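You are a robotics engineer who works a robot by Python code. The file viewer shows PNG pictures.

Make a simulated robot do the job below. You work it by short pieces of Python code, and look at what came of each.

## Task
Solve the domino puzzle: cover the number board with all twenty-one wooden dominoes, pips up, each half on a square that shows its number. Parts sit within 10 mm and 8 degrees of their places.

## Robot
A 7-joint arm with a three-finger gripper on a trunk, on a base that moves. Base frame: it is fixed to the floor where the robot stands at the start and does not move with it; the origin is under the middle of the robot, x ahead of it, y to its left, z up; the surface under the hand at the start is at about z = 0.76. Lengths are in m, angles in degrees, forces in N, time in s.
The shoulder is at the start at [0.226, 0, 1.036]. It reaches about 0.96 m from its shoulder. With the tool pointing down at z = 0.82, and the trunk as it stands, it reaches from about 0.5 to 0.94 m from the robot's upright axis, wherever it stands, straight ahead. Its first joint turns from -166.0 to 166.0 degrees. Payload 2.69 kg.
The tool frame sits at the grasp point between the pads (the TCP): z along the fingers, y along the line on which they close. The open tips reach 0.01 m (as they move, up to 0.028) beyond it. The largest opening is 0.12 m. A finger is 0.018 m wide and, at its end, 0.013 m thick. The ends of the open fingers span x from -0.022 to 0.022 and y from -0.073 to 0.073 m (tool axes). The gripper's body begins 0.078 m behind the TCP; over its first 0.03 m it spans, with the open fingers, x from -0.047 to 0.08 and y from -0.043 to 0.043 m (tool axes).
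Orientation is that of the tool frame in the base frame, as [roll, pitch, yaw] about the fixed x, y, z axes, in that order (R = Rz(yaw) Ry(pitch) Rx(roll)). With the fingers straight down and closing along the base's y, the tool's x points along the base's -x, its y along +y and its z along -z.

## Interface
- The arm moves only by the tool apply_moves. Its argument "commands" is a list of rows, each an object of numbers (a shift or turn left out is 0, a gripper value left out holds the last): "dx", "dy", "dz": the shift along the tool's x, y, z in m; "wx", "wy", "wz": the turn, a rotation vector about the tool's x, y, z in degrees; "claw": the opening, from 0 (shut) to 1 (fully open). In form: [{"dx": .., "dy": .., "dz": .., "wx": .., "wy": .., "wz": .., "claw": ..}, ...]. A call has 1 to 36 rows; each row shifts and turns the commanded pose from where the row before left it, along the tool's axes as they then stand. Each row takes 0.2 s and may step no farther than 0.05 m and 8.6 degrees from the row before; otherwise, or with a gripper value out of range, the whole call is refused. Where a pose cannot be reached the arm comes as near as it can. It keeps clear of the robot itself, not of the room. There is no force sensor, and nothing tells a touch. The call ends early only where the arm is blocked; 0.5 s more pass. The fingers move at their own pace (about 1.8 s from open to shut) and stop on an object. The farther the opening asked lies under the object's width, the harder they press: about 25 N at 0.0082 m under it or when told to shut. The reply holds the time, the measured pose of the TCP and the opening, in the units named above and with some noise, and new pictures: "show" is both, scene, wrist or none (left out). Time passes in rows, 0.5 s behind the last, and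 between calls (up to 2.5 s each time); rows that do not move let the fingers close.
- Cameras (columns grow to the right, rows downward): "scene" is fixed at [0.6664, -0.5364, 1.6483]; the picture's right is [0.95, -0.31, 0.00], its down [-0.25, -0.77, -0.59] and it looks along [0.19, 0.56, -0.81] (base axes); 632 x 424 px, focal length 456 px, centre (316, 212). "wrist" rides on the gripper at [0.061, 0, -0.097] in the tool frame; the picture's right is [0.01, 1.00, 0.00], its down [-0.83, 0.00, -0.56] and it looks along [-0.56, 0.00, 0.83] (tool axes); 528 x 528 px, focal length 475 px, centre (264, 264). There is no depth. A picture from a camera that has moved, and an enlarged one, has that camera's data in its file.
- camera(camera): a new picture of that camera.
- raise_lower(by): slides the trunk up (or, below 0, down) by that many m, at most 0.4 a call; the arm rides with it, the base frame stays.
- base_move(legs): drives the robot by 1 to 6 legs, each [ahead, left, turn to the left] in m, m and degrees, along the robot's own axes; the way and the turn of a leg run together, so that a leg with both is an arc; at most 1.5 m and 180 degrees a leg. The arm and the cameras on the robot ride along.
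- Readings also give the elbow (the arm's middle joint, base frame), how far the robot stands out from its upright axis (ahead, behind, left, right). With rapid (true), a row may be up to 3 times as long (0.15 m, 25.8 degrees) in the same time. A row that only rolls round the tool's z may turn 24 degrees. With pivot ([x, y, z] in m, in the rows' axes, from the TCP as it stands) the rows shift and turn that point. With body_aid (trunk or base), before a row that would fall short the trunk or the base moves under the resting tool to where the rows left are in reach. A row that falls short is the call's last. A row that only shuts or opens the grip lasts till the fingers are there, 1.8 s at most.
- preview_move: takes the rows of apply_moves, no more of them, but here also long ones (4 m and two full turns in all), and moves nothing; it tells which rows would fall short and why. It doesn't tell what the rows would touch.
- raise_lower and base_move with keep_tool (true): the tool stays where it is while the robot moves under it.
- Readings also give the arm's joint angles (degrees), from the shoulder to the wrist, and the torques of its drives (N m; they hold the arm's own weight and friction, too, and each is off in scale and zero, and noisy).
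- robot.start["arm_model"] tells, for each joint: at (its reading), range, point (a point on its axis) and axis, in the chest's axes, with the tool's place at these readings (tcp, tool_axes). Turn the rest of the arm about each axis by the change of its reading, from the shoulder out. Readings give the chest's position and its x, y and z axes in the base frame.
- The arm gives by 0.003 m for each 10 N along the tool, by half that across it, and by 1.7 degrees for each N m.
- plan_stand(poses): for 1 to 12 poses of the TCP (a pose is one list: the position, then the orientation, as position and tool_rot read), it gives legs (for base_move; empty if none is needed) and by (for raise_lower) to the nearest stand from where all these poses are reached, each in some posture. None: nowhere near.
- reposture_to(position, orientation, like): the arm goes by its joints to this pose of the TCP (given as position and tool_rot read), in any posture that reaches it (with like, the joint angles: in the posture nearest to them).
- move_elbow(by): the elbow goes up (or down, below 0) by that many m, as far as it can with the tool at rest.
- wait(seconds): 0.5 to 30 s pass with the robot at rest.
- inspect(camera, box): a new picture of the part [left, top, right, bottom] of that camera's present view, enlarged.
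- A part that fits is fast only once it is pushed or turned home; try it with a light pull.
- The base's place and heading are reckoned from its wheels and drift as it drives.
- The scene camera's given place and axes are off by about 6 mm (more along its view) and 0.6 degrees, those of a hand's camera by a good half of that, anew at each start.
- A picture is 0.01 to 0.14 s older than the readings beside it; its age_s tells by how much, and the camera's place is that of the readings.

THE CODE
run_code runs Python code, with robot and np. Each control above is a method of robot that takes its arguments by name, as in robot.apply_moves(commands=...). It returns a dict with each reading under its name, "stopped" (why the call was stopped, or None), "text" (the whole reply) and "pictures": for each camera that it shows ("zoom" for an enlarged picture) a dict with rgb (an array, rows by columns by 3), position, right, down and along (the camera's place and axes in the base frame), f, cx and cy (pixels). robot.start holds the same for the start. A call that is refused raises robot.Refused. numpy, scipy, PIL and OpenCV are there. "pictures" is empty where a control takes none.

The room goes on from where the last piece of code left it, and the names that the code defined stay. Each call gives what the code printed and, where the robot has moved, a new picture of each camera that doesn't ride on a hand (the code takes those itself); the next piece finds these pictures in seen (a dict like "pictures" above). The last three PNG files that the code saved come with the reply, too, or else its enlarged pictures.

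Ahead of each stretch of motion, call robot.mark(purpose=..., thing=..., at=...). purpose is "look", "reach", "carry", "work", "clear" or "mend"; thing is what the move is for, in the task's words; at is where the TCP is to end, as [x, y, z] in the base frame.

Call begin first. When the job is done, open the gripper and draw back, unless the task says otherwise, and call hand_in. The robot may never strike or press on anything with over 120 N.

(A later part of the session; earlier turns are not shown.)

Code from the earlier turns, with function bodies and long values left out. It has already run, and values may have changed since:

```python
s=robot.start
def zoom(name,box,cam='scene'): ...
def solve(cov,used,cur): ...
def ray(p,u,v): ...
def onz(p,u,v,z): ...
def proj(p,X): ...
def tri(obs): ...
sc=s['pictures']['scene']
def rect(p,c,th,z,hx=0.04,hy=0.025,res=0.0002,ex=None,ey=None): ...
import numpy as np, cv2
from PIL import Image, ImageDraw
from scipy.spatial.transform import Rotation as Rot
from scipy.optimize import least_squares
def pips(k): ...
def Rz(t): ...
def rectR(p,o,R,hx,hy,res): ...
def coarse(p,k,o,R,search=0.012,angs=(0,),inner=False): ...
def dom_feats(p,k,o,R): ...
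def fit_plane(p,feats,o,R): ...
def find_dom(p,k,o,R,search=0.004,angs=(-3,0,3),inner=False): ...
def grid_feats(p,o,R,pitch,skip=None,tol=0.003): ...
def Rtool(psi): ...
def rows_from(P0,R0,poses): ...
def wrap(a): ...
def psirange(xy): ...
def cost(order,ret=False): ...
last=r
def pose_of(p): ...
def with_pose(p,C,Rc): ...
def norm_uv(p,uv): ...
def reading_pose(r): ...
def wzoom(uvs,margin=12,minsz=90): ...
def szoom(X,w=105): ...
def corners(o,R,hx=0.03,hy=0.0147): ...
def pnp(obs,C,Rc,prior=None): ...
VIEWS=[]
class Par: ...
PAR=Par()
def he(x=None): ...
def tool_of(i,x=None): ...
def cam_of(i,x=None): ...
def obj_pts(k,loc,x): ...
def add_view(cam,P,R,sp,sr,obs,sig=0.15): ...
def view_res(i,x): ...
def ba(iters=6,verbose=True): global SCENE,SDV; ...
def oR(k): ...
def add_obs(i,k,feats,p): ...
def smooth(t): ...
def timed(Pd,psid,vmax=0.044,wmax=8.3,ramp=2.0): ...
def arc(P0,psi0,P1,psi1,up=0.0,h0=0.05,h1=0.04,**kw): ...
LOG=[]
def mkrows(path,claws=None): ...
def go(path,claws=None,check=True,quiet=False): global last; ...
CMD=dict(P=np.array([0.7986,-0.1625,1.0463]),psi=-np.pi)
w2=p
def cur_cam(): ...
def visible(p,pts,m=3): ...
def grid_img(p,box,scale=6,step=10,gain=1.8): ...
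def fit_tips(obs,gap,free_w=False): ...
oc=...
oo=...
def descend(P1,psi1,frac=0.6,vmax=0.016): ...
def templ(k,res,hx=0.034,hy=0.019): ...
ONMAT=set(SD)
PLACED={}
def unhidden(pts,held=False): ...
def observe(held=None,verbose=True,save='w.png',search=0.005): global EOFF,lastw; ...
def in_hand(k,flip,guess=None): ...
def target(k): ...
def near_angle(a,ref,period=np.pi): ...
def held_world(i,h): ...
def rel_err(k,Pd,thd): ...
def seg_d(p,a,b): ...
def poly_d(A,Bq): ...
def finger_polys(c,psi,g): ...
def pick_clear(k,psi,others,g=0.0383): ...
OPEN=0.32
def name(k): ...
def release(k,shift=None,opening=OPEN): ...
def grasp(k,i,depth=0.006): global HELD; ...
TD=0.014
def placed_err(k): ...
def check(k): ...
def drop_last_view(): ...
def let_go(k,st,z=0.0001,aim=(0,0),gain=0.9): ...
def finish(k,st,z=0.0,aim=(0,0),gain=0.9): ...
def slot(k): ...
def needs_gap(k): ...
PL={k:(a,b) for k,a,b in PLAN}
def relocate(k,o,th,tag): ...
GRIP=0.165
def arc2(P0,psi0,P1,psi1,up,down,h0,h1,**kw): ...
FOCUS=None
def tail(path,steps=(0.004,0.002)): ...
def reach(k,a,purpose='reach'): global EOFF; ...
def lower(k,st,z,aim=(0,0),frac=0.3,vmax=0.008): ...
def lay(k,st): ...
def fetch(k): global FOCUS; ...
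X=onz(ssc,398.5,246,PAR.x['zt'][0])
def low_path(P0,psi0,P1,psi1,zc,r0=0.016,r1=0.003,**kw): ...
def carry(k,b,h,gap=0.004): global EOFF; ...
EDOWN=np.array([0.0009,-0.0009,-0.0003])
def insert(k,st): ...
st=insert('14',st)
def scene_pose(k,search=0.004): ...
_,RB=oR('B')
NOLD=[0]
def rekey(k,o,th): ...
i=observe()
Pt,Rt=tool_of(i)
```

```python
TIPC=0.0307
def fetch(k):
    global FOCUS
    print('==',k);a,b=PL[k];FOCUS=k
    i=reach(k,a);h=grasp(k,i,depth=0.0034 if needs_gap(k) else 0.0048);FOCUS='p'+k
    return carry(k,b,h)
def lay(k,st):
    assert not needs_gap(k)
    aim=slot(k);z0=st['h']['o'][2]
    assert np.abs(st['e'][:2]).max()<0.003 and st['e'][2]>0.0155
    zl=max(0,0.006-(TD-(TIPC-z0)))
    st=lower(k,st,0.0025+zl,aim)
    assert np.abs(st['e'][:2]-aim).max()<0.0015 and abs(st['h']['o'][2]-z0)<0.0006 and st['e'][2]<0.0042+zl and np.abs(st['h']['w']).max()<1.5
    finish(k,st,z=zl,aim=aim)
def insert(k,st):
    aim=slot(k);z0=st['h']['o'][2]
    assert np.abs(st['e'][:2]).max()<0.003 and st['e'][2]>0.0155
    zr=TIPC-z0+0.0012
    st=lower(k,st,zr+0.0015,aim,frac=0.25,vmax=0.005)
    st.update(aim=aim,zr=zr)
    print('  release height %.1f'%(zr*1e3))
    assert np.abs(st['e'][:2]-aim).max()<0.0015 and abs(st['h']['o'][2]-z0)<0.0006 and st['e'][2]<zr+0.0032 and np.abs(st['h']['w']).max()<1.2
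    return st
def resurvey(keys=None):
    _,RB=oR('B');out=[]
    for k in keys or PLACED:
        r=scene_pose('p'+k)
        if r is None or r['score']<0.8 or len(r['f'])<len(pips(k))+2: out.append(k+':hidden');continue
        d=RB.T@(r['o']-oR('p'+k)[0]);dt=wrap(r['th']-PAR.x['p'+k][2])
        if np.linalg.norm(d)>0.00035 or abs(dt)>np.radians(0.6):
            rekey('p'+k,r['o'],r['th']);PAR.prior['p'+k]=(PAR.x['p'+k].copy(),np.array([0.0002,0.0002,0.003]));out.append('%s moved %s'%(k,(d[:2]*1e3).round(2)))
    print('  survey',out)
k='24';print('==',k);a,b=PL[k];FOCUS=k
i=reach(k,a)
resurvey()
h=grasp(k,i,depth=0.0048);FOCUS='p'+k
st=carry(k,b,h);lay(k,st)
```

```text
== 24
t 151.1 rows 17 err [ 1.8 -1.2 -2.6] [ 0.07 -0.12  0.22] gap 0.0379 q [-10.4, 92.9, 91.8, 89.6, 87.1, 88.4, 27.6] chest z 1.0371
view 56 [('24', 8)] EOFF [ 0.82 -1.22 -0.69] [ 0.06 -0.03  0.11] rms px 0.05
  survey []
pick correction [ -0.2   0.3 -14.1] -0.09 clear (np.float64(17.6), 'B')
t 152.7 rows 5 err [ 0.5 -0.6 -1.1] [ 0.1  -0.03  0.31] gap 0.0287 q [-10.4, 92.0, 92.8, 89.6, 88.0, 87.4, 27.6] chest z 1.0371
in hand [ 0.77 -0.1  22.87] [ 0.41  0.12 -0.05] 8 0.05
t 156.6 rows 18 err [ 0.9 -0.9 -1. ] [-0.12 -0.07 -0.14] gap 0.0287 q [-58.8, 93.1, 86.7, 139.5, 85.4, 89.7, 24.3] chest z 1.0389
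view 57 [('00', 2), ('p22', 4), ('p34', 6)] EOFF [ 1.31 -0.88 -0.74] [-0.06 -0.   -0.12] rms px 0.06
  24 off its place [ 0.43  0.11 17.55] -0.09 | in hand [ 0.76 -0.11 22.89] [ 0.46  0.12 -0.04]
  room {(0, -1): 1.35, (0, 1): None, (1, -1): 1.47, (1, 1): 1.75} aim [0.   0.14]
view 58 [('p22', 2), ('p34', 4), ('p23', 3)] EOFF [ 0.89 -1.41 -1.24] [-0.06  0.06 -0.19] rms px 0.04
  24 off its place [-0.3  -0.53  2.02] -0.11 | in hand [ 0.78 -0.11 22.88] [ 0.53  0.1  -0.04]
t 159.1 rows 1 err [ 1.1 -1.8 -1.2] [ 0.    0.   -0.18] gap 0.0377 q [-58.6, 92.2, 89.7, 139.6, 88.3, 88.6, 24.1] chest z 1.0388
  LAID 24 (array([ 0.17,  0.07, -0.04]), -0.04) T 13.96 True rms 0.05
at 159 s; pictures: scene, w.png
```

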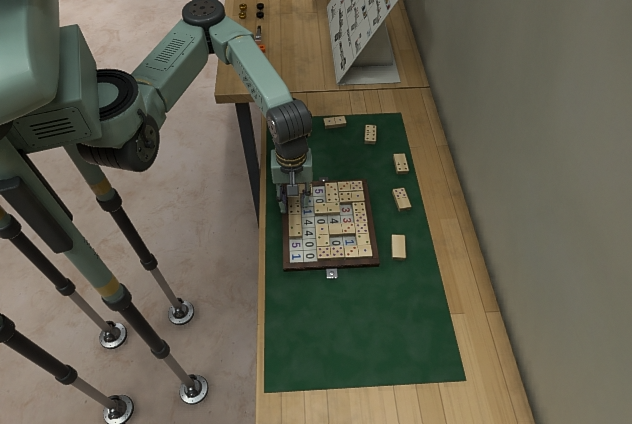

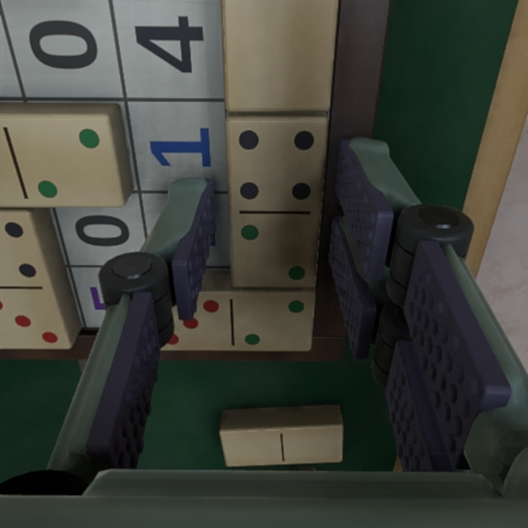

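```python
def RT(psi,lam): return Rtool(psi)@Rot.from_rotvec([0,-lam,0]).as_matrix()
def outline_fit(p,o,R,dims=(0.0582,0.0283,0.014),free='xyt',green=True):
    """fit a box (centre o, axes R) to its outline against the mat"""
    im=p['rgb'].astype(np.float32);a=im[...,0]/(im[...,1]+1)
    def hull(o,R):
        b=0.0004;pts=[]
        for sx in(-1,1):
            for sy in(-1,1):
                for sz in(-1,1):
                    for ax in range(3):
                        d=np.array(dims)/2-b;d[ax]+=b;pts.append(o+R@(d*[sx,sy,sz]))
        uv=proj(p,np.array(pts));return uv[cv2.convexHull(uv.astype(np.float32),returnPoints=False).ravel()]
    from scipy.ndimage import map_coordinates
    for it in range(4):
        Hh=hull(o,R);E=[];c=Hh.mean(0)
        for A,Bq in zip(Hh,np.roll(Hh,-1,0)):
            L=np.linalg.norm(Bq-A)
            if L<14: continue
            n=np.array([Bq[1]-A[1],A[0]-Bq[0]])/L;n*=np.sign(n@(A-c))
            for t in np.linspace(0.12,0.88,int(L/5)):
                s_=np.arange(-14,14.1,0.25);Q=A+t*(Bq-A)+s_[:,None]*n
                v=map_coordinates(a,[Q[:,1]-.5,Q[:,0]-.5],order=1)
                j=np.where((v[:-1]>0.88)&(v[1:]<=0.88))[0]
                if len(j): E.append(Q[j[np.argmin(abs(s_[j]))]])
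        E=np.array(E)
        def f(x):
            Hh=hull(o+[x[0],x[1],0],Rz(x[2])@R);c=Hh.mean(0);D=[]
            for A,Bq in zip(Hh,np.roll(Hh,-1,0)):
                n=np.array([Bq[1]-A[1],A[0]-Bq[0]]);n/=np.linalg.norm(n)+1e-9;n*=np.sign(n@(A-c));D.append((E-A)@n)
            return np.max(D,0)-x[3]
        s_=least_squares(f,np.zeros(4),loss='soft_l1',x_scale=[1e-3,1e-3,1e-2,1]);x=s_.x
        o=o+[x[0],x[1],0];R=Rz(x[2])@R
    im2=Image.fromarray(p['rgb']);d=ImageDraw.Draw(im2);d.polygon([tuple(u) for u in hull(o,R)],outline='red')
    return o,R,float(np.median(abs(s_.fun))),float(x[3]),im2
ZM=PAR.x['zt'][0]-TD
q15=szoom(X,80)
o15,R15,e,g,im2=outline_fit(q15,np.array([X[0],X[1],ZM+0.007]),Rz(np.radians(-112.5)));im2.save('a.png')
psi15=np.arctan2(R15[1,0],R15[0,0]);print(o15,np.degrees(psi15),e,g,'mat z',ZM)
ob,Rb,e,g,_=outline_fit(szoom(oR('05')[0],80),oR('05')[0]-[0,0,0.007],oR('05')[1]);print('check on 0-5',(ob-oR('05')[0])*1e3,np.degrees(np.arctan2(Rb[1,0],Rb[0,0])-PAR.x['05'][2]))
D=np.radians
def tcp_from_tip(tip,R): return np.asarray(tip)-R@[0,0,TIPC]
def test(L,p1,p2,a=14,mid=35):
    seq=[(o15+[0,0,0.06],psi15,D(a)),(o15+[0,0,0.002],psi15,D(a)),(o15+[0,0,0.03],psi15,D(a))]
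    St=np.array([*L,ZM+0.038]);la=D(a-90)
    for t in (0.33,0.66,1): seq.append(((1-t)*(o15+[0,0,0.03])+t*(St+[0,0,0.01]),psi15+(D(p1)-psi15)*t,D(a)+(la-D(a))*t))
    seq.append((St,D(p1),la))
    for t in np.linspace(0,1,9)[1:]: seq.append((St+[0,0,0.06*np.sin(np.pi*t)],D(p1+(p2-p1)*t),la+(D(-mid)-la)*np.sin(np.pi*t)))
    T,_=target('15')
    for t in (0.25,0.5,0.75,1): seq.append(((1-t)*(St+[0,0,0.02])+t*(T+[0,0,0.02]),D(p2+(-104.9-p2)*t),la+(D(a)-la)*t))
    rows=rows_from(CMD['P'],Rtool(CMD['psi']),[(tcp_from_tip(tp,RT(ps,l)),RT(ps,l),None) for tp,ps,l in seq])
    return robot.preview_move(commands=rows)['text']
for L,p1,p2 in [((0.88,-0.28),-138,42),((0.88,-0.28),42,-138),((0.80,-0.25),-150,30),((0.80,-0.25),-165,15),((0.80,-0.25),15,-165),((0.88,-0.28),-160,20)]:
    try: print(L,p1,p2,test(L,p1,p2)[:700],'\n')
    except Exception as ex: print(L,p1,p2,'refused',ex)
```

```text
[ 0.99798933 -0.0906253   0.76688601] -112.84708075113832 0.3200392748124606 0.06795481042658448 mat z 0.7598860102741167
check on 0-5 [ 0.05564919  0.0290864  -7.        ] 0.06732648205385694
(0.88, -0.28) -138 42 every row is in reach 

(0.88, -0.28) 42 -138 every row is in reach 

(0.8, -0.25) -150 30 every row is in reach 

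(0.8, -0.25) -165 15 would fall short: row 17, 18 (row 17: joint 4 at its end (1 is at the shoulder); short by 0.034 m and 21.0 degrees; another posture of the arm reaches the last pose; with body_aid the robot looks for a place from which the rows are in reach) 

(0.8, -0.25) 15 -165 every row is in reach 

(0.88, -0.28) -160 20 would fall short: row 6, 7 (row 6: joint 6 at its end (1 is at the shoulder); short by 0.006 m and 3.0 degrees; another posture of the arm reaches the last pose; with body_aid the robot looks for a place from which the rows are in reach)
at 159 s; pictures: scene, a.png
```

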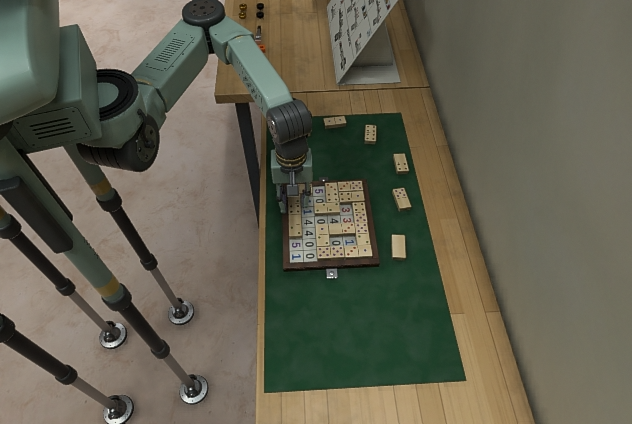

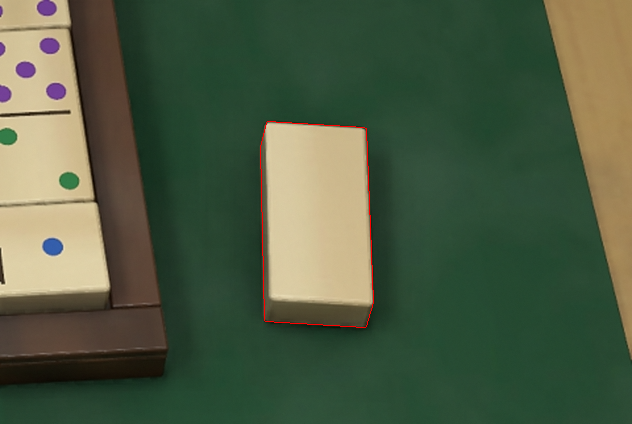

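```python
print(test((0.83,-0.27),-142,38)[:400])
ssc=with_pose(sc,*SCENE)
for uv in [(428,89),(535,424),(265,392),(466,380)]:
    Xw=onz(ssc,*uv,ZM);print(uv,Xw.round(3),'n',round(Xw[:2]@[0.966,-0.26],3))
Rt0=Rtool
def RT(psi,lam): return Rt0(psi)@Rot.from_rotvec([0,-lam,0]).as_matrix()
CMD['lam']=0.0
def Rtool(psi): return RT(psi,CMD['lam'])
def timed3(tips,ps,la,vmax=0.03,wmax=7.5,ramp=3.0):
    """dense fingertip path with heading and lean -> rows"""
    Rs=Rot.from_matrix([RT(a,b) for a,b in zip(ps,la)]);P=tips-Rs.apply([0,0,TIPC])
    dt=np.maximum(np.linalg.norm(np.diff(P,axis=0),axis=1)/vmax,(Rs[:-1].inv()*Rs[1:]).magnitude()/D(wmax))+1e-9
    T=np.r_[0,np.cumsum(dt)];n=2
    while True:
        i=np.arange(n)+0.5;v=np.minimum(1,np.minimum(i,n-i)/ramp)
        if v.sum()>=T[-1]: break
        n+=1
    return [(np.array([np.interp(t,T,P[:,j]) for j in range(3)]),float(np.interp(t,T,ps)),float(np.interp(t,T,la))) for t in np.cumsum(v)/v.sum()*T[-1]]
def go3(path,claws=None):
    global last
    if claws is None or np.isscalar(claws): claws=[claws]*len(path)
    rows=rows_from(CMD['P'],Rtool(CMD['psi']),[(P,RT(a,b),c) for (P,a,b),c in zip(path,claws)])
    t=robot.preview_move(commands=rows)['text']
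    if 'every row is in reach' not in t: raise RuntimeError(t)
    last=r=robot.apply_moves(commands=rows)
    CMD['P'],CMD['psi'],CMD['lam']=path[-1][0].copy(),path[-1][1],path[-1][2]
    P,R=reading_pose(r);e=P-CMD['P'];w=np.degrees(Rot.from_matrix(R@Rtool(CMD['psi']).T).as_rotvec())
    LOG.append((r['time_s'],CMD['P'].copy(),CMD['psi'],e,w,r['joint angles']))
    print('t %.1f rows %d'%(r['time_s'],len(rows)),'err',(e*1e3).round(1),w.round(2),'gap',r['finger_gap'],'q',r['joint angles'],'elbow',r['elbow'])
    if r['stopped'] or np.linalg.norm(e)>0.006: raise RuntimeError(r['text'])
def tip_now(): return CMD['P']+Rtool(CMD['psi'])@[0,0,TIPC]
def bez(P0,P1,up,down,h0,h1,n=200):
    A=P0+[0,0,up];E=P1+[0,0,down];t=np.linspace(0,1,n)[:,None]
    Pd=(1-t)**3*A+3*(1-t)**2*t*(A+[0,0,h0])+3*(1-t)*t**2*(E+[0,0,h1])+t**3*E
    tt=t[:,0];e=np.cumsum(np.minimum(1,np.minimum(tt,1-tt)/0.12));e/=e[-1]
    return np.vstack([P0+np.linspace(0,up,20)[:-1,None]*[0,0,1],Pd,E-np.linspace(0,down,20)[1:,None]*[0,0,1]]),np.r_[np.zeros(19),e,np.ones(19)]
A1=D(14);U=0.008;EOFF=np.array([0.001,-0.0008,-0.0009])
sdir=np.array([np.cos(psi15),np.sin(psi15),0])
tipG=np.array([o15[0],o15[1],ZM+0.002+0.022*np.sin(A1)])+U*sdir
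robot.mark(purpose='mend',thing='domino 1-5, lying face down',at=[float(v) for v in tcp_from_tip(tipG,RT(psi15,A1))])
Pd,e=bez(tip_now(),tipG+[0,0,0.025]-EOFF,0.022,0.012,0.035,0.04)
go3(timed3(Pd,CMD['psi']+(psi15-CMD['psi'])*e,A1*e,vmax=0.04),OPEN)
FOCUS=None
p=with_pose(robot.camera(camera='wrist')['pictures']['wrist'],*cur_cam())
ob,Rb,e,g,im2=outline_fit(p,o15,R15);im2.save('w.png');print((ob-o15)*1e3,np.degrees(np.arctan2(Rb[1,0],Rb[0,0])-psi15),e,g)
i=observe(save=None)
```

```text
every row is in reach
(428, 89) [1.31  0.386 0.76 ] n 1.165
(535, 424) [ 1.078 -0.5    0.76 ] n 1.172
(265, 392) [ 0.637 -0.295  0.76 ] n 0.692
(466, 380) [ 1.    -0.393  0.76 ] n 1.068
t 161.7 rows 11 err [ 2.2 -1.6 -1.5] [-0.18  0.08  0.15] gap 0.0377 q [-11.6, 97.8, 95.9, 89.9, 90.2, 95.4, 35.2] elbow [0.8577, 0.1848, 1.0841]
[0.42524129 1.08551098 0.        ] 0.001133289208398628 0.39777880782573194 0.5944603125594624
view 60 [('05', 7), ('p25', 2)] EOFF [ 1.07 -1.62 -0.9 ] [-0.09  0.1   0.12] rms px 0.03
at 162 s; pictures: scene, w.png
```

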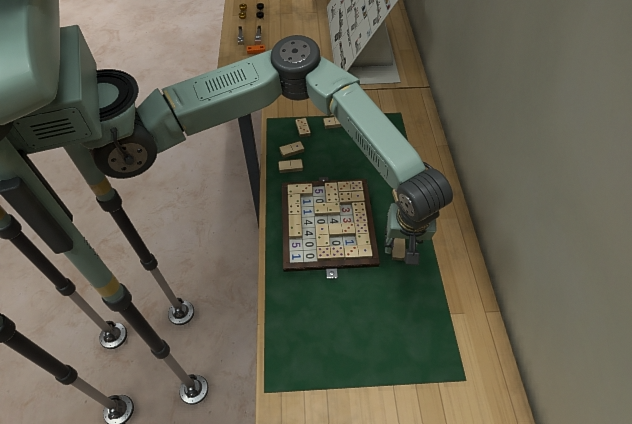

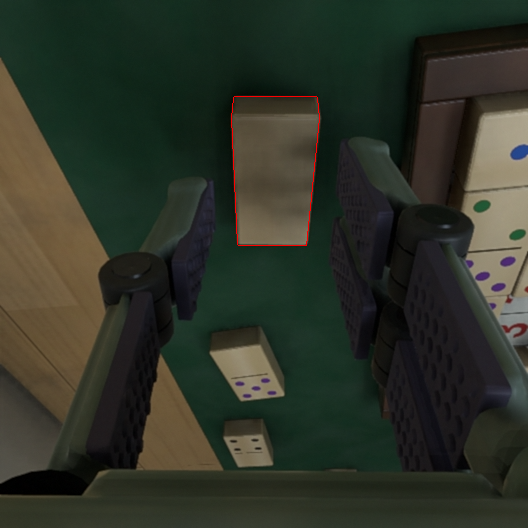

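```python
Gp=tcp_from_tip(tipG,Rtool(CMD['psi']))-EOFF*[1,0.8,1]
path=descend(Gp,CMD['psi'],vmax=0.012)
go(path+[path[-1]]*2,[OPEN]*(len(path)+1)+[GRIP])
i=observe(save='w.png')
Pt,Rt=tool_of(i)
p=with_pose(lastw,*cam_of(i));ob,Rb,e,g,im2=outline_fit(p,o15,R15);print((ob-o15)*1e3,e,g)
h15=dict(o=Rt.T@(ob-Pt),R=Rt.T@Rb);print(h15['o']*1e3,h15['R'].round(3))
Image.fromarray(szoom(o15,70)['rgb']).save('a.png')
def boxpts(x,y,z,n=5):
    return np.array(np.meshgrid(np.linspace(*x,n),np.linspace(*y,n),np.linspace(*z,2*n))).reshape(3,-1).T
def cyl(r,z): return np.array([[r*np.cos(a),r*np.sin(a),zz] for a in np.linspace(0,6.28,16) for zz in np.linspace(*z,8)])
HAND=dict(fing=boxpts((-.022,.022),(-.035,.035),(-.078,TIPC)),body=boxpts((-.047,.095),(-.05,.05),(-.14,-.078)),wrist=np.vstack([cyl(.052,(-.18,-.14)),cyl(.075,(-.30,-.18))]))
def floor_at(Pw):
    o,R=oR('B');l=(Pw-o)@R;z=np.full(len(Pw),ZM)
    z[(abs(l[:,0])<0.02)&(abs(l[:,1])<0.145)]=ZM+0.008
    z[(abs(l[:,0])<0.109)&(abs(l[:,1])<0.124)]=ZM+0.018
    z[(abs(l[:,0])<0.094)&(abs(l[:,1])<0.109)]=ZM+0.0262
    for k in ONMAT:
        z[np.linalg.norm(Pw[:,:2]-oR(k)[0][:2],axis=1)<0.037]=ZM+0.014
    return z
def clearances(path,hh=None):
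    parts=dict(HAND)
    if hh is not None: parts['dom']=hh['o']+boxpts((-.029,.029),(-.014,.014),(-.007,.007),3)@hh['R'].T
    for nm,pts in parts.items():
        out=[]
        for P,a,b in path:
            W=P+EOFF+pts@RT(a,b).T;out.append(int(round((W[:,2]-floor_at(W)).min()*1e3)))
        print(nm,out)
    print('wall',min(round(1.165-((P+pts@RT(a,b).T)[:,:2]@[0.966,-0.26]).max(),3) for P,a,b in path for pts in HAND.values()))
L=np.array([0.83,-0.27]);P1=D(-142)
tilt=np.arctan2(-h15['R'][2,0],h15['R'][0,0]);print('tilt in hand',np.degrees(tilt))
L1=tilt-np.pi/2;Rs=RT(P1,L1);print((Rs@h15['R']).round(3))
Pst=np.array([*L,ZM+0.0291])-Rs@h15['o'];tipS=Pst+Rs@[0,0,TIPC];print(tipS)
def stage1():
    A=tip_now();E=tipS+[0,0,0.008]-EOFF
    Pd,e=bez(A,E,0.018,0.006,0.015,0.012)
    Pd=Pd+np.sin(np.pi*smooth(np.r_[np.zeros(19),np.linspace(0,1,200),np.ones(19)]))[:,None]*np.array([0.72,-0.69,0])*0.035
    return timed3(Pd,CMD['psi']+(P1-CMD['psi'])*e,CMD['lam']+(L1-CMD['lam'])*e,vmax=0.025,wmax=6.5)
path1=stage1();print(len(path1));clearances(path1,h15)
```

```text
t 163.7 rows 7 err [ 2.2 -1.7 -1.1] [-0.18  0.08  0.15] gap 0.0288 q [-11.6, 96.0, 97.8, 90.0, 91.9, 93.6, 34.8] chest z 1.0364
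view 61 [('05', 7)] EOFF [ 1.58 -1.38 -1.09] [-0.13  0.05  0.11] rms px 0.03
[ 0.72061856 -0.02573885  0.        ] 0.5978263893335198 0.8335985552432496
[-7.93627075 -0.19522482 32.78303957] [[ 0.971 -0.001 -0.24 ]
 [-0.001 -1.    -0.   ]
 [-0.24   0.    -0.971]]
tilt in hand 13.863143309008674
[[ 0.001  0.616  0.788]
 [-0.001 -0.788  0.616]
 [ 1.    -0.001 -0.   ]]
[ 0.829975   -0.26977179  0.79719021]
19
fing [6, 18, 26, 31, 35, 35, 36, 36, 37, 37, 37, 37, 37, 36, 35, 34, 32, 28, 24]
body [94, 106, 121, 122, 126, 126, 126, 124, 121, 115, 106, 79, 77, 72, 63, 50, 36, 27, 23]
wrist [160, 172, 181, 184, 188, 189, 193, 186, 176, 165, 152, 138, 122, 106, 86, 63, 42, 29, 25]
dom [4, 16, 20, 19, 18, 18, 17, 17, 17, 17, 17, 17, 17, 17, 17, 17, 16, 12, 8]
wall 0.041
at 164 s; pictures: scene, w.png, a.png
```

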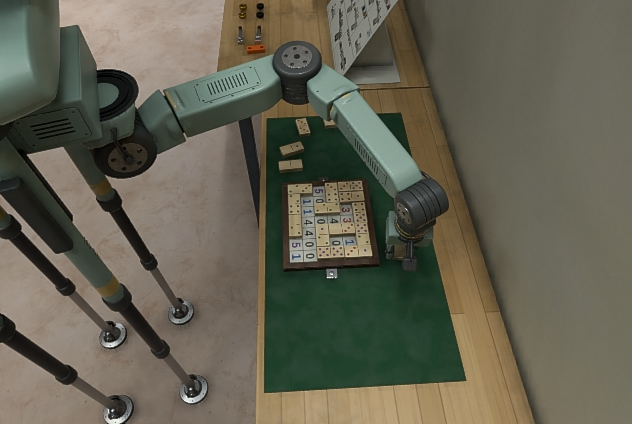

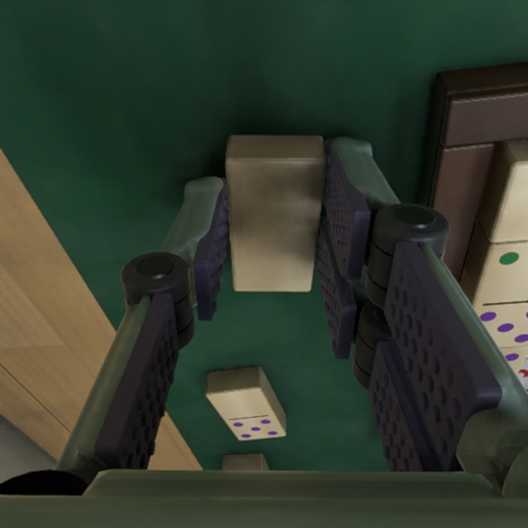

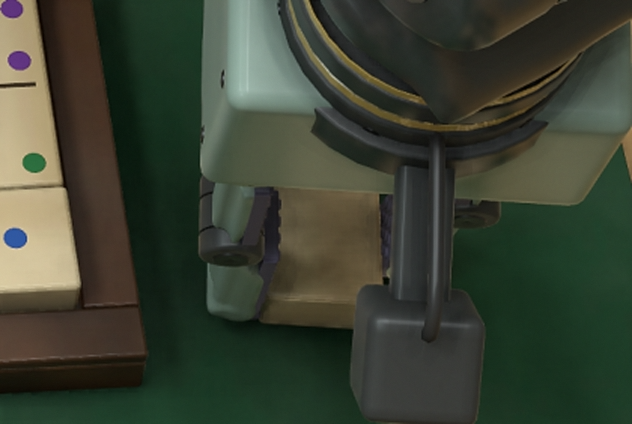

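```python
robot.mark(purpose='mend',thing='domino 1-5, to stand it on end',at=[float(v) for v in Pst])
go3(path1,GRIP)
p=robot.camera(camera='wrist')['pictures']['wrist'];Image.fromarray(p['rgb']).save('w.png')
q=szoom(np.array([*L,ZM+0.035]),90);Image.fromarray(q['rgb']).save('a.png');qst=q
print(last['joint torques'])
```

```text
t 167.9 rows 19 err [ 0.4 -2.  -1.4] [-0.05 -0.21  0.08] gap 0.0288 q [-11.4, 57.3, 72.6, 75.2, 50.6, 86.8, 83.1] elbow [0.8111, 0.1763, 0.8522]
[-0.06, 12.75, -7.68, 6.61, -1.1, -0.35, 0.19]
at 168 s; pictures: scene, w.png, a.png
```

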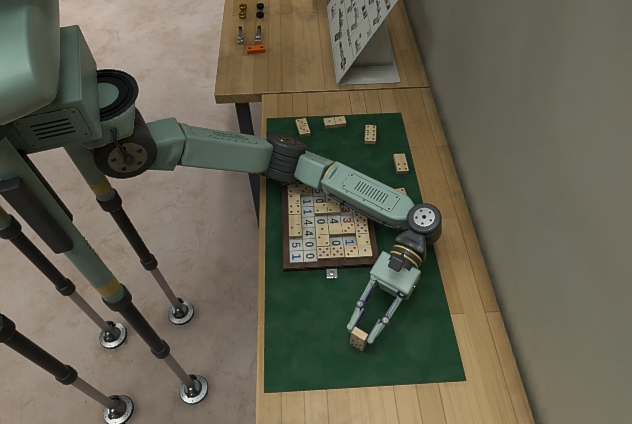

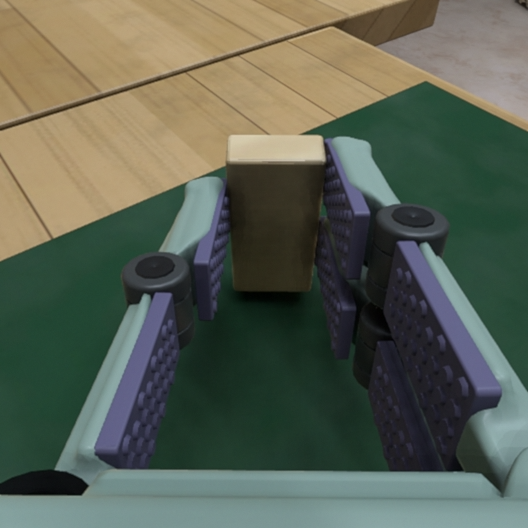

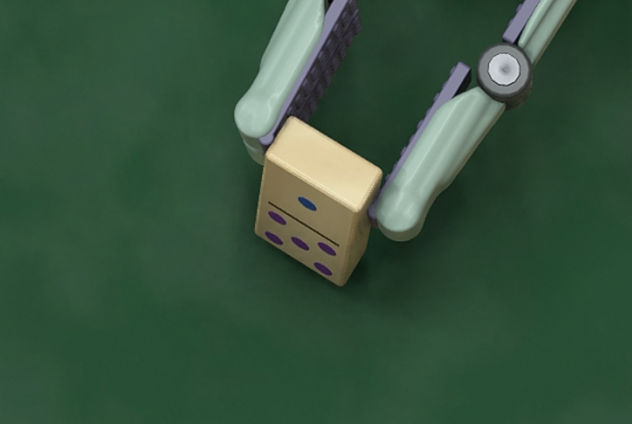

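```python
r=robot.move_elbow(by=0.17);print(r['text'])
P,R=reading_pose(r);print('err',((P-CMD['P'])*1e3).round(1),np.degrees(Rot.from_matrix(R@Rtool(CMD['psi']).T).as_rotvec()).round(2))
resurvey()
for k in ONMAT:
    rr=scene_pose(k);print(k,None if rr is None else (((rr['o']-oR(k)[0])[:2]*1e3).round(1),round(rr['score'],2)),end='; ')
q=szoom(np.array([*L,ZM+0.035]),70);Image.fromarray(q['rgb']).save('a.png');qst=q
```

```text
time_s: 169.5
position: [0.8532, -0.2512, 0.8128]
tool_rot: [-179.3, -76.0, -142.6]
finger_gap: 0.0288
joint angles: [-9.0, 89.1, 115.6, 75.1, 1.5, 72.4, 112.3]
joint torques: [-0.33, 13.4, -8.87, -0.25, -1.0, 0.8, 0.2]
elbow: [0.8593, 0.1711, 1.0163]
trunk travel left (down, up): [-0.613, 0.0]
robot x, y, heading: [0.2754, 0.1529, -0.3]
stands out: [0.81, 0.306, 0.306, 0.438]
chest position: [0.4019, 0.1482, 1.0379]
chest axes: [[1.0, -0.0019, 0.0001], [0.0019, 1.0, 0.0001], [-0.0001, -0.0001, 1.0]]
err [ 1.3 -1.2 -0.8] [-0.05 -0.21  0.08]
  survey ['25 moved [-0.34  0.2 ]']
11 None; 04 (array([-0.2, -0.1]), 0.61); 01 (array([0., 0.]), 0.93); 44 (array([ 0., -0.]), 0.38); 05 None; 33 (array([-0.2, -0.1]), 0.2); 00 (array([-0.1, -0.1]), 0.88);
at 169 s; pictures: scene, a.png
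```

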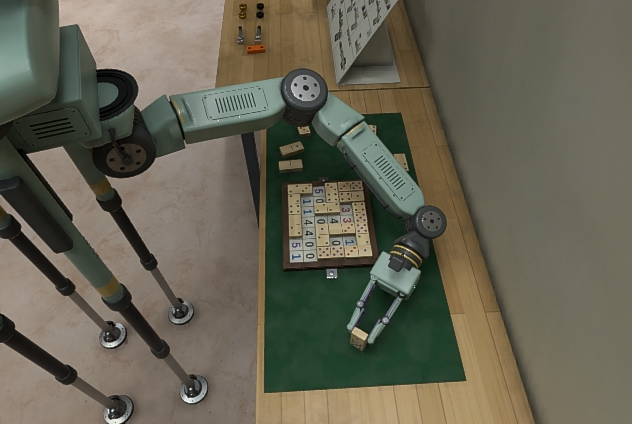

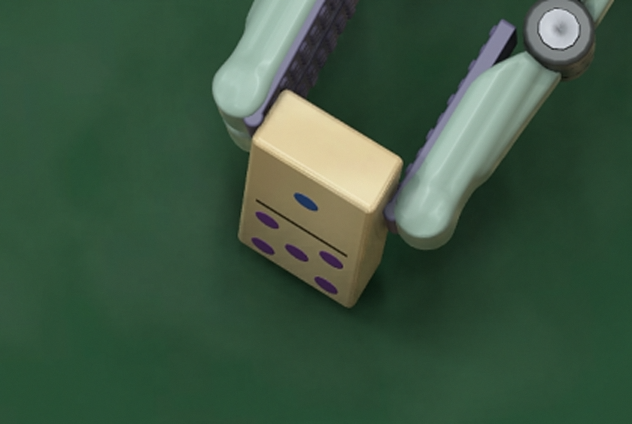

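```python
go(descend(CMD['P']-[0,0,0.0081],CMD['psi'],vmax=0.004),GRIP)
q=szoom(np.array([*L,ZM+0.035]),70);Image.fromarray(q['rgb']).save('b.png')
go([(CMD['P'],CMD['psi'])],0.42,check=False)
q=szoom(np.array([*L,ZM+0.035]),70);Image.fromarray(q['rgb']).save('a.png');qst=q
AM=s['arm_model']
def fk(qd):
    Rr=np.eye(3);t=np.zeros(3);ax=[];pt=[]
    for j in range(7):
        a=Rr@np.array(AM['axis'][j]);p_=Rr@np.array(AM['point'][j])+t;ax.append(a);pt.append(p_)
        Q=Rot.from_rotvec(a*D(qd[j]-AM['at'][j])).as_matrix();Rr=Q@Rr;t=Q@(t-p_)+p_
    c=np.array([0.4019,0.1482,1.037]);P=Rr@np.array(AM['tcp'])+t
    J=np.array([np.r_[np.cross(a,P-p_),a] for a,p_ in zip(ax,pt)]).T
    return P+c,Rr@np.array(AM['tool_axes']).T,J,np.array(pt)+c
def sim(q0,path,W=np.ones(7)):
    q_=np.array(q0,float);out=[]
    for P,a,b in path:
        Rg=RT(a,b)
        for it in range(12):
            Pc,Rc,J,pt=fk(q_);e=np.r_[P-Pc,Rot.from_matrix(Rg@Rc.T).as_rotvec()]
            dq=W*(J.T@np.linalg.solve((J*W)@J.T+1e-6*np.eye(6),e));q_+=np.degrees(dq)*(0.4 if it<6 else 1)
        out.append((q_.copy(),fk(q_)[3][3]))
    return out
o_=sim([-11.6,96.0,97.8,90.0,91.9,93.6,34.8],path1);print(o_[-1][0].round(1),o_[-1][1].round(3))
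print('true [-11.4, 57.3, 72.6, 75.2, 50.6, 86.8, 83.1]')
```

```text
t 170.5 rows 5 err [ 1.4 -0.2  1.2] [-0.03 -0.2   0.08] gap 0.0288 q [-8.8, 88.1, 115.6, 74.3, 2.1, 72.7, 112.5] chest z 1.0381
t 171.3 rows 1 err [ 1.  -1.  -1.7] [-0.11 -0.01  0.09] gap 0.05 q [-8.9, 88.0, 115.6, 74.4, 2.2, 72.5, 112.6] chest z 1.0379
[-11.4  57.2  72.4  75.5  50.6  86.9  82.7] [0.811 0.176 0.851]
true [-11.4, 57.3, 72.6, 75.2, 50.6, 86.8, 83.1]
at 171 s; pictures: scene, b.png, a.png
```

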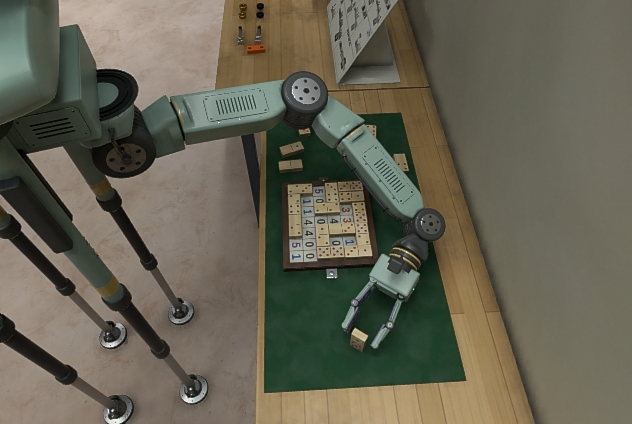

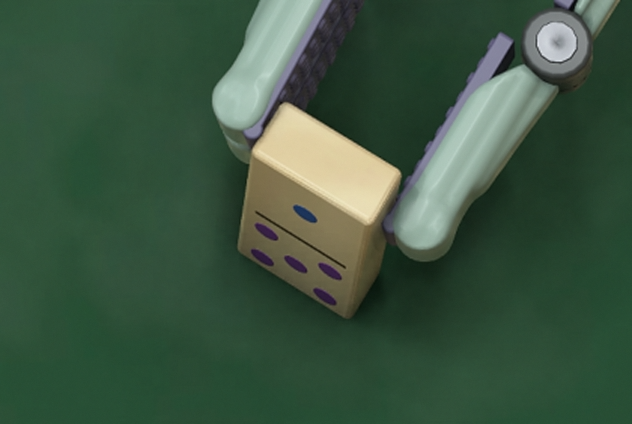

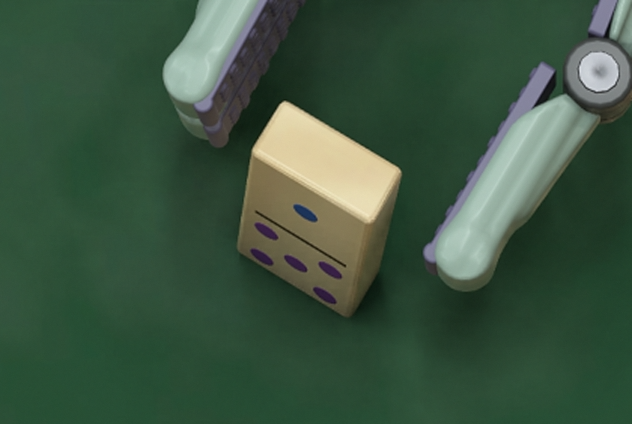

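```python
Rst=Rs@h15['R'];ost,Rst,e,g,im2=outline_fit(qst,np.array([*L,ZM+0.0291]),Rst);print(ost,e,g,Rst.round(3))
# frame of the pip face: x from the 1 to the 5 (down), z out of the face
nz=-Rst[:,2];nz[2]=0;nz/=np.linalg.norm(nz);Rf=np.c_[[0,0,-1.],np.cross(nz,[0,0,-1.]),nz]
r=find_dom(qst,'15',ost+0.007*nz,Rf,search=0.003,angs=(0,),inner=True);print('pips',(r['o']-ost-0.007*nz)*1e3,r['rms'],r['scale'],len(r['f']))
P2=np.arctan2(-nz[1],-nz[0]);print(np.degrees(P2))
A2=D(13);L2=A2-np.pi/2;U2=0.008;H0=0.0035+0.022*np.sin(A2)
tip2=ost+nz*(H0-0.007)+[0,0,U2];R2=RT(P2,L2);Pg2=tcp_from_tip(tip2,R2)
EOFF=np.array([0.001,-0.0009,-0.0008])
def orbit(mid,rise=0.05,back=0.02):
    A=tip_now();E=tip2+nz*0.022-EOFF;n=240;t=np.linspace(0,1,n)
    A2_=A-nz*back+[0,0,0.012]
    e=np.cumsum(np.minimum(1,np.minimum(t,1-t)/0.1));e/=e[-1]
    ps=CMD['psi']+(P2-CMD['psi'])*e;la=CMD['lam']+(L2-CMD['lam'])*e+(D(-mid)-L2)*np.sin(np.pi*e)
    rad=np.linalg.norm((A2_-ost)[:2])*(1-e)+np.linalg.norm((E-ost)[:2])*e+0.015*np.sin(np.pi*e)
    tips=np.c_[ost[0]-rad*np.cos(ps),ost[1]-rad*np.sin(ps),A2_[2]*(1-e)+E[2]*e+rise*np.sin(np.pi*e)**0.7]
    tips+=(A2_-tips[0])*(1-e)[:,None]+(E-tips[-1])*e[:,None]
    k=np.linspace(0,1,20)[:-1,None]
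    return timed3(np.vstack([A+k*(A2_-A),tips]),np.r_[np.full(19,ps[0]),ps],np.r_[np.full(19,la[0]),la],vmax=0.02,wmax=8.2,ramp=2.0)
h2=dict(o=R2.T@(ost+0.007*nz-Pg2),R=R2.T@Rf)
def stage2(Pstart,psi_s,lam_s,h2,gap=0.005,**kw):
    T,th=target('15');psi=near_angle(th,D(-104.9));lam=lam_s+np.pi/2
    Rb=RT(psi,lam);H=T+[0,0,TD+gap]-Rb@h2['o']-EDOWN
    A=Pstart+RT(psi_s,lam_s)@[0,0,TIPC];E=H+Rb@[0,0,TIPC]
    Pd,e=bez(A,E,0.014,0.008,0.008,0.008);e=np.clip(e/0.92,0,1)
    return timed3(Pd,psi_s+(psi-psi_s)*e,lam_s+(lam-lam_s)*smooth(e*1.15)*0.5+(lam-lam_s)*e*0.5,vmax=0.025,wmax=7.2)
np.set_printoptions(linewidth=200)
for mid in (15,30,45):
    po=orbit(mid);o_=sim(last['joint angles'],po+[(Pg2,P2,L2)]);Q=np.array([a for a,b in o_])
    print('mid',mid,len(po),'qmin',Q.min(0).round(),'qmax',Q.max(0).round(),'step',abs(np.diff(Q,axis=0)).max(0).round(),'elbow z',[round(float(b[2]),2) for a,b in o_][::3],'end',Q[-1].round(),o_[-1][1].round(2))
    p2=stage2(Pg2,P2,L2,h2);o2=sim(Q[-1],p2);Q=np.array([a for a,b in o2])
    print('   stage2',len(p2),'qmin',Q.min(0).round(),'qmax',Q.max(0).round(),'step',abs(np.diff(Q,axis=0)).max(0).round(),'elbow z',[round(float(b[2]),2) for a,b in o2][::3],'end',Q[-1].round(),o2[-1][1].round(2))
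```

```text
[ 0.83142347 -0.26794967  0.78898601] 0.47916386537836153 -0.47728992693397654 [[ 0.001  0.627  0.779]
 [-0.001 -0.779  0.627]
 [ 1.    -0.001 -0.   ]]
pips [ 0.04501275 -0.05593762 -0.38903538] 3.321971106633168e-05 1.0017913352977557 8
38.82347251097454
mid 15 31 qmin [ -20.   89.  115.   71.   -4.   19. -124.] qmax [115. 159. 229. 121.  28.  78. 112.] step [12.  8. 10.  9.  5. 10. 16.] elbow z [1.01, 1.08, 1.2, 1.31, 1.36, 1.36, 1.36, 1.33, 1.25, 1.14, 1.06] end [ 106.   97.  229.   73.   17.   75. -124.] [ 0.43 -0.21  1.06]
   stage2 29 qmin [  95.   97.  229.   74.   17.  -48. -125.] qmax [126. 148. 245. 139. 146.  75. -85.] step [ 6.  6.  3.  9. 15. 10.  5.] elbow z [1.06, 1.11, 1.17, 1.22, 1.29, 1.33, 1.32, 1.31, 1.31, 1.31] end [ 98. 142. 243. 132. 145. -40. -85.] [ 0.5  -0.09  1.31]
mid 30 29 qmin [-23.  69. 115.  71. -50.   3. -95.] qmax [134. 163. 270. 130.   2.  82. 112.] step [23. 12. 21.  9.  5. 11. 12.] elbow z [1.01, 1.08, 1.19, 1.3, 1.36, 1.37, 1.31, 1.13, 0.98, 0.92] end [116.  69. 269.  73. -32.  79. -94.] [ 0.38 -0.17  0.91]
   stage2 29 qmin [ 33.  70. 171.  74. -50. -10. -94.] qmax [135. 163. 270. 139.  25.  79.  41.] step [16. 14. 14.  9.  9. 12. 11.] elbow z [0.91, 0.93, 1.02, 1.23, 1.34, 1.37, 1.37, 1.36, 1.36, 1.36] end [ 36. 160. 172. 132.  25.  36.  40.] [0.63 0.05 1.36]
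mid 45 27 qmin [ -28.   89.  114.   71.  -88. -119.   25.] qmax [ 57. 141. 140. 141.   2.  75. 112.] step [ 7.  5.  3. 10.  7. 11.  5.] elbow z [1.01, 1.07, 1.16, 1.25, 1.3, 1.3, 1.26, 1.19, 1.11, 1.08] end [  54.  101.  140.   73.  -87. -118.   27.] [ 0.69 -0.16  1.08]
   stage2 29 qmin [ -21.  102.  104.   74. -119. -118.   23.] qmax [ 54. 143. 140. 139. -67. -34. 185.] step [ 7.  4.  3.  9. 10.  8. 17.] elbow z [1.08, 1.14, 1.2, 1.26, 1.3, 1.32, 1.28, 1.26, 1.26, 1.26] end [ -19.  129.  106.  132. -112.  -68.  184.] [0.78 0.21 1.26]
at 171 s; pictures: none, as the robot has not moved
```

```python
LIM=np.array(AM['range'],float)
def sim(q0,path):
    q_=np.array(q0,float);out=[]
    for P,a,b in path:
        Rg=RT(a,b)
        for it in range(16):
            Pc,Rc,J,pt=fk(q_);e=np.r_[P-Pc,Rot.from_matrix(Rg@Rc.T).as_rotvec()];W=np.ones(7)
            for rep in range(3):
                dq=np.degrees(W*(J.T@np.linalg.solve((J*W)@J.T+1e-5*np.eye(6),e)))
                bad=((q_<=LIM[:,0])&(dq<0))|((q_>=LIM[:,1])&(dq>0))
                if not bad.any(): break
                W[bad]=0
            q_=np.clip(q_+np.clip(dq*(0.3 if it<10 else 1),-6,6),LIM[:,0],LIM[:,1])
        Pc,Rc,J,pt=fk(q_)
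        out.append((q_.copy(),pt[3],np.linalg.norm(P-Pc)+0.1*Rot.from_matrix(Rg@Rc.T).magnitude()))
    return out
def summ(nm,o_):
    Q=np.array([a[0] for a in o_])
    print(nm,len(o_),'min',Q.min(0).round(),'max',Q.max(0).round(),'step',abs(np.diff(Q,axis=0)).max().round(),'elbow z',[round(float(a[1][2]),2) for a in o_][::3],'end',Q[-1].round(),'err %.4f'%max(a[2] for a in o_))
def prev(path):
    rows=rows_from(CMD['P'],Rtool(CMD['psi']),[(P,RT(a,b),None) for P,a,b in path])
    return robot.preview_move(commands=rows)['text'][:330]
for mid in (0,15,30,45,55):
    po=orbit(mid);o_=sim(last['joint angles'],po+[(Pg2,P2,L2)]);summ('mid %d'%mid,o_)
    p2=stage2(Pg2,P2,L2,h2);o2=sim(o_[-1][0],p2);summ('   st2',o2)
    print('   ',prev(po[:35]+[(Pg2,P2,L2)]));print('   ',prev(po[1::2]+[(Pg2,P2,L2)]+p2[::-2][::-1]))
```

```text
mid 0 35 min [ -18.   89.  103.   71.    2.   32. -154.] max [ 60. 124. 147. 115.  93. 115. 112.] step 24.0 elbow z [1.01, 1.08, 1.21, 1.23, 1.23, 1.23, 1.23, 1.23, 1.23, 1.21, 1.14, 1.09] end [  58.  104.  147.   73.   87.  114. -153.] err 0.0000
   st2 29 min [ -25.  105.   97.   74.   69.   55. -157.] max [ 58. 124. 147. 139. 116. 114.   1.] step 13.0 elbow z [1.1, 1.16, 1.22, 1.22, 1.23, 1.23, 1.21, 1.2, 1.2, 1.2] end [-22. 118.  99. 132.  74.  78.  -0.] err 0.0000
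    every row is in reach
    every row is in reach
mid 15 32 min [ -21.   89.  100.   71.    2.   26. -154.] max [ 60. 124. 147. 121.  98. 115. 112.] step 29.0 elbow z [1.01, 1.08, 1.2, 1.23, 1.23, 1.23, 1.23, 1.23, 1.2, 1.14, 1.09] end [  58.  104.  147.   73.   87.  114. -153.] err 0.0000
   st2 29 min [ -25.  105.   97.   74.   69.   55. -157.] max [ 58. 124. 147. 139. 116. 114.   1.] step 13.0 elbow z [1.1, 1.16, 1.22, 1.22, 1.23, 1.23, 1.21, 1.2, 1.2, 1.2] end [-22. 118.  99. 132.  74.  78.  -0.] err 0.0000
    every row is in reach
    every row is in reach
mid 30 30 min [ -25.   89.   98.   71.   -1.   16. -154.] max [ 60. 124. 147. 130. 106. 115. 112.] step 39.0 elbow z [1.01, 1.08, 1.19, 1.23, 1.23, 1.23, 1.23, 1.2, 1.15, 1.1] end [  58.  104.  147.   73.   87.  114. -153.] err 0.0000
   st2 29 min [ -25.  105.   97.   74.   69.   55. -157.] max [ 58. 124. 147. 139. 116. 114.   1.] step 13.0 elbow z [1.1, 1.16, 1.22, 1.22, 1.23, 1.23, 1.21, 1.2, 1.2, 1.2] end [-22. 118.  99. 132.  74.  78.  -0.] err 0.0000
    every row is in reach
    every row is in reach
mid 45 28 min [ -29.   89.   98.   71.  -94. -115.   25.] max [ 60. 124. 147. 141.   2.  75. 122.] step 43.0 elbow z [1.01, 1.07, 1.16, 1.23, 1.19, 1.18, 1.16, 1.12, 1.11, 1.1] end [  58.  104.  147.   73.  -93. -114.   27.] err 0.0000
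   st2 29 min [ -25.   81.   76.   74. -111. -115.   23.] max [ 58. 124. 147. 139. -64. -55. 172.] step 24.0 elbow z [1.1, 1.16, 1.22, 1.22, 1.23, 1.23, 1.21, 1.2, 1.19, 0.99] end [ -21.   81.   82.  134.  -91. -115.  172.] err 0.0443
    every row is in reach
    every row is in reach
mid 55 28 min [ -33.   89.  106.   71.  -94. -115.   25.] max [ 60. 117. 147. 146.   2.  75. 112.] step 13.0 elbow z [1.01, 1.06, 1.13, 1.18, 1.19, 1.17, 1.13, 1.13, 1.11, 1.1] end [  58.  104.  147.   73.  -93. -114.   27.] err 0.0000
   st2 29 min [ -25.   81.   76.   74. -111. -115.   23.] max [ 58. 124. 147. 139. -64. -55. 172.] step 24.0 elbow z [1.1, 1.16, 1.22, 1.22, 1.23, 1.23, 1.21, 1.2, 1.19, 0.99] end [ -21.   81.   82.  134.  -91. -115.  172.] err 0.0443
    every row is in reach
    would fall short: row 29 (row 29: joint 6, 7 at its end (1 is at the shoulder); short by 0.014 m and 3.0 degrees; another posture of the arm reaches the last pose; with body_aid the robot looks for a place from which the rows are in reach)
at 171 s; pictures: scene
```

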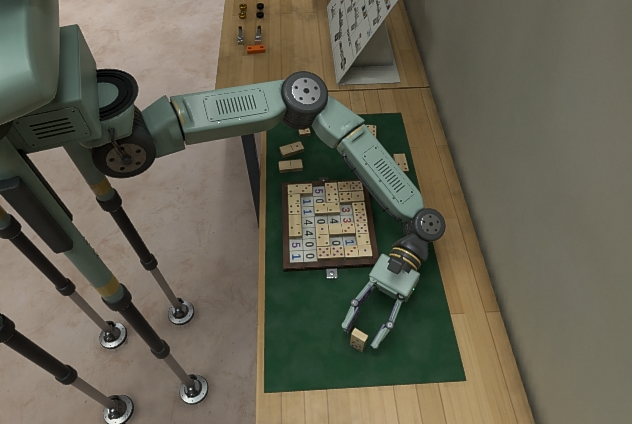

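```python
A2=D(14);L2=A2-np.pi/2;H0=0.003+0.022*np.sin(A2)
tip2=ost+nz*(H0-0.007)+[0,0,U2];R2=RT(P2,L2);Pg2=tcp_from_tip(tip2,R2)
h2=dict(o=R2.T@(ost+0.007*nz-Pg2),R=R2.T@Rf)
po=orbit(12,rise=0.045);summ('orbit',sim(last['joint angles'],po+[(Pg2,P2,L2)]))
FP=np.vstack([boxpts((-.022,.022),(.024,.04),(-.078,TIPC),6),boxpts((-.009,.009),(-.04,-.024),(-.078,TIPC),6),HAND['body']])
dd_=[]
for P,a,b in po:
    l=(P+EOFF+FP@RT(a,b).T-ost)@Rst;dd_.append(int(np.linalg.norm(np.maximum(abs(l)-[.0291,.01415,.007],0),axis=1).min()*1e3))
print(dd_);clearances(po)
assert min(dd_)>=8
robot.mark(purpose='mend',thing='domino 1-5, to grip it from the pip side',at=[float(v) for v in Pg2])
go3(po,0.42)
p=robot.camera(camera='wrist')['pictures']['wrist'];Image.fromarray(p['rgb']).save('w.png')
```

```text
orbit 32 min [ -20.   89.  101.   71.    2.   27. -154.] max [ 59. 124. 146. 119.  96. 115. 112.] step 29.0 elbow z [1.01, 1.08, 1.21, 1.23, 1.23, 1.23, 1.23, 1.23, 1.2, 1.14, 1.09] end [  57.  104.  146.   74.   87.  114. -154.] err 0.0000
[9, 10, 14, 16, 19, 21, 24, 27, 30, 33, 35, 36, 36, 37, 37, 37, 37, 36, 35, 33, 32, 30, 28, 25, 22, 20, 18, 16, 16, 15, 14]
fing [19, 26, 36, 42, 47, 52, 57, 62, 66, 70, 74, 78, 80, 82, 84, 84, 83, 81, 78, 74, 70, 65, 60, 55, 50, 44, 38, 32, 25, 19, 16]
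body [16, 20, 41, 59, 78, 96, 109, 127, 139, 151, 161, 170, 176, 181, 184, 185, 183, 180, 174, 167, 158, 147, 135, 121, 107, 91, 75, 57, 39, 24, 18]
wrist [19, 27, 55, 78, 92, 106, 126, 149, 169, 194, 207, 226, 234, 240, 244, 245, 243, 239, 232, 223, 212, 199, 183, 166, 147, 126, 104, 79, 49, 26, 17]
wall 0.031
t 177.9 rows 31 err [ 1.9 -1.8 -1.3] [-0.26 -0.22  0.22] gap 0.05 q [59.0, 102.9, 144.7, 70.6, 86.9, 115.2, -153.1] elbow [0.6682, -0.1668, 1.0898]
at 178 s; pictures: scene, w.png
```

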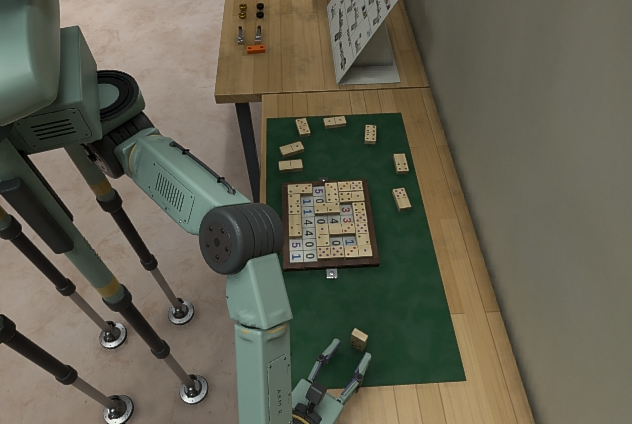

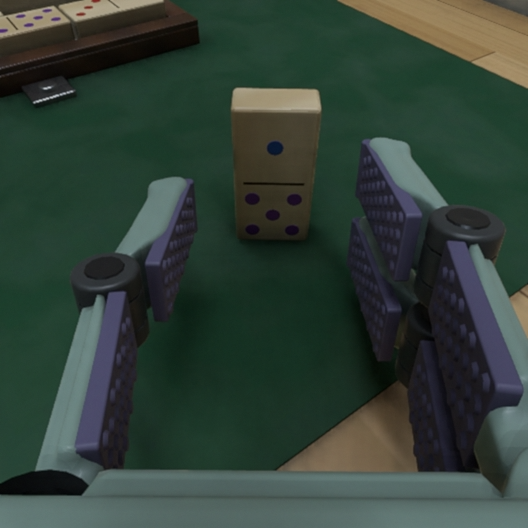

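```python
def in_hand_g(k,o,R,search=0.003):
    t,Rh=he()
    q=with_pose(wzoom(proj(with_pose(w2,t,Rh),corners(o,R)),margin=14),t,Rh)
    R0_=R;r=find_dom(q,k,o,R,search=search,angs=(0,),inner=True);o,R=r['o'],r['R']
    loc=np.array([[*l,0] for l,uv in r['f']])*PAR.x['ds'][0];n=np.array([norm_uv(q,uv) for l,uv in r['f']])
    def f(x):
        Y=(o+x[:3]+loc@(Rot.from_rotvec(x[3:]).as_matrix()@R).T-t)@Rh
        return np.r_[((Y[:,:2]/Y[:,2:]-n)*475/0.05).ravel(),x[3:5]/np.radians(1),x[2]/0.003]
    s_=least_squares(f,np.zeros(6),x_scale=1e-3);x=s_.x;Rn=Rot.from_rotvec(x[3:]).as_matrix()@R
    return dict(o=o+x[:3],R=Rn,n=len(loc),rms=float(np.sqrt(np.mean(s_.fun[:-3]**2))*0.05),q=q,w=np.degrees(Rot.from_matrix(Rn@R0_.T).as_rotvec()))
Rn=Rtool(CMD['psi'])
hh=in_hand_g('15',Rn.T@(ost+0.007*nz-CMD['P']-EOFF),Rn.T@Rf);print(hh['o']*1e3,hh['w'],hh['n'],hh['rms'],'want',h2['o']*1e3)
d=Rn@(hh['o']-h2['o']);print('advance',d*1e3,'expected',-nz*22)
assert np.linalg.norm(d+nz*0.022)<0.004
t=np.linspace(0,1,50);along=-nz*(d@-nz)
path=timed(CMD['P']+t[:,None]*along+smooth(t/0.5)[:,None]*(d-along),np.full(50,CMD['psi']),vmax=0.009)
go(path+[path[-1]]*2,[0.34]*(len(path)+1)+[GRIP])
hh=in_hand_g('15',h2['o'],h2['R']);print(hh['o']*1e3,hh['w'],hh['n'],hh['rms'])
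Image.fromarray(hh['q']['rgb']).save('b.png')
Image.fromarray(szoom(ost,70)['rgb']).save('a.png')
p2=stage2(CMD['P'],CMD['psi'],CMD['lam'],hh);summ('st2',sim(last['joint angles'],p2));print(prev(p2))
clearances(p2,dict(o=hh['o']-hh['R'][:,2]*0.007,R=hh['R']))
```

```text
[-1.75717661  0.02971757 49.97151645] [-0.29468739  0.09293336  0.3796931 ] 8 0.03698576377288625 want [-9.13593018 -0.         27.12630937]
advance [18.67894105 14.992713    1.63281725] expected [17.13978634 13.79230671 -0.        ]
t 179.9 rows 7 err [-0.3 -2.1 -0. ] [ 0.14 -0.4   0.09] gap 0.0287 q [56.5, 104.2, 145.2, 73.9, 87.7, 114.1, -153.6] chest z 1.0367
[-9.1692131  -0.07725456 27.59492049] [-0.21202707 -0.33609655 -0.18408701] 8 0.035073777792914845
st2 29 min [ -24.  105.   96.   75.   69.   55. -157.] max [ 56. 124. 145. 138. 115. 114.   0.] step 13.0 elbow z [1.1, 1.16, 1.22, 1.23, 1.23, 1.23, 1.21, 1.2, 1.2, 1.2] end [-21. 117.  99. 132.  74.  80.  -1.] err 0.0000
every row is in reach
fing [21, 32, 33, 34, 35, 36, 37, 38, 39, 40, 42, 43, 44, 46, 47, 48, 45, 45, 34, 27, 28, 28, 27, 26, 23, 22, 21, 12, 8]
body [23, 34, 40, 46, 54, 62, 70, 79, 87, 96, 104, 113, 121, 128, 117, 115, 121, 126, 130, 134, 137, 137, 136, 135, 134, 133, 132, 125, 121]
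wrist [23, 34, 43, 55, 68, 83, 98, 110, 123, 135, 147, 159, 170, 180, 182, 183, 182, 188, 191, 195, 199, 198, 199, 199, 198, 197, 196, 189, 185]
dom [5, 16, 17, 17, 17, 18, 18, 18, 19, 20, 21, 22, 23, 25, 26, 28, 30, 31, 28, 17, 10, 12, 13, 14, 15, 15, 15, 8, 4]
wall 0.262
at 180 s; pictures: scene, b.png, a.png
```

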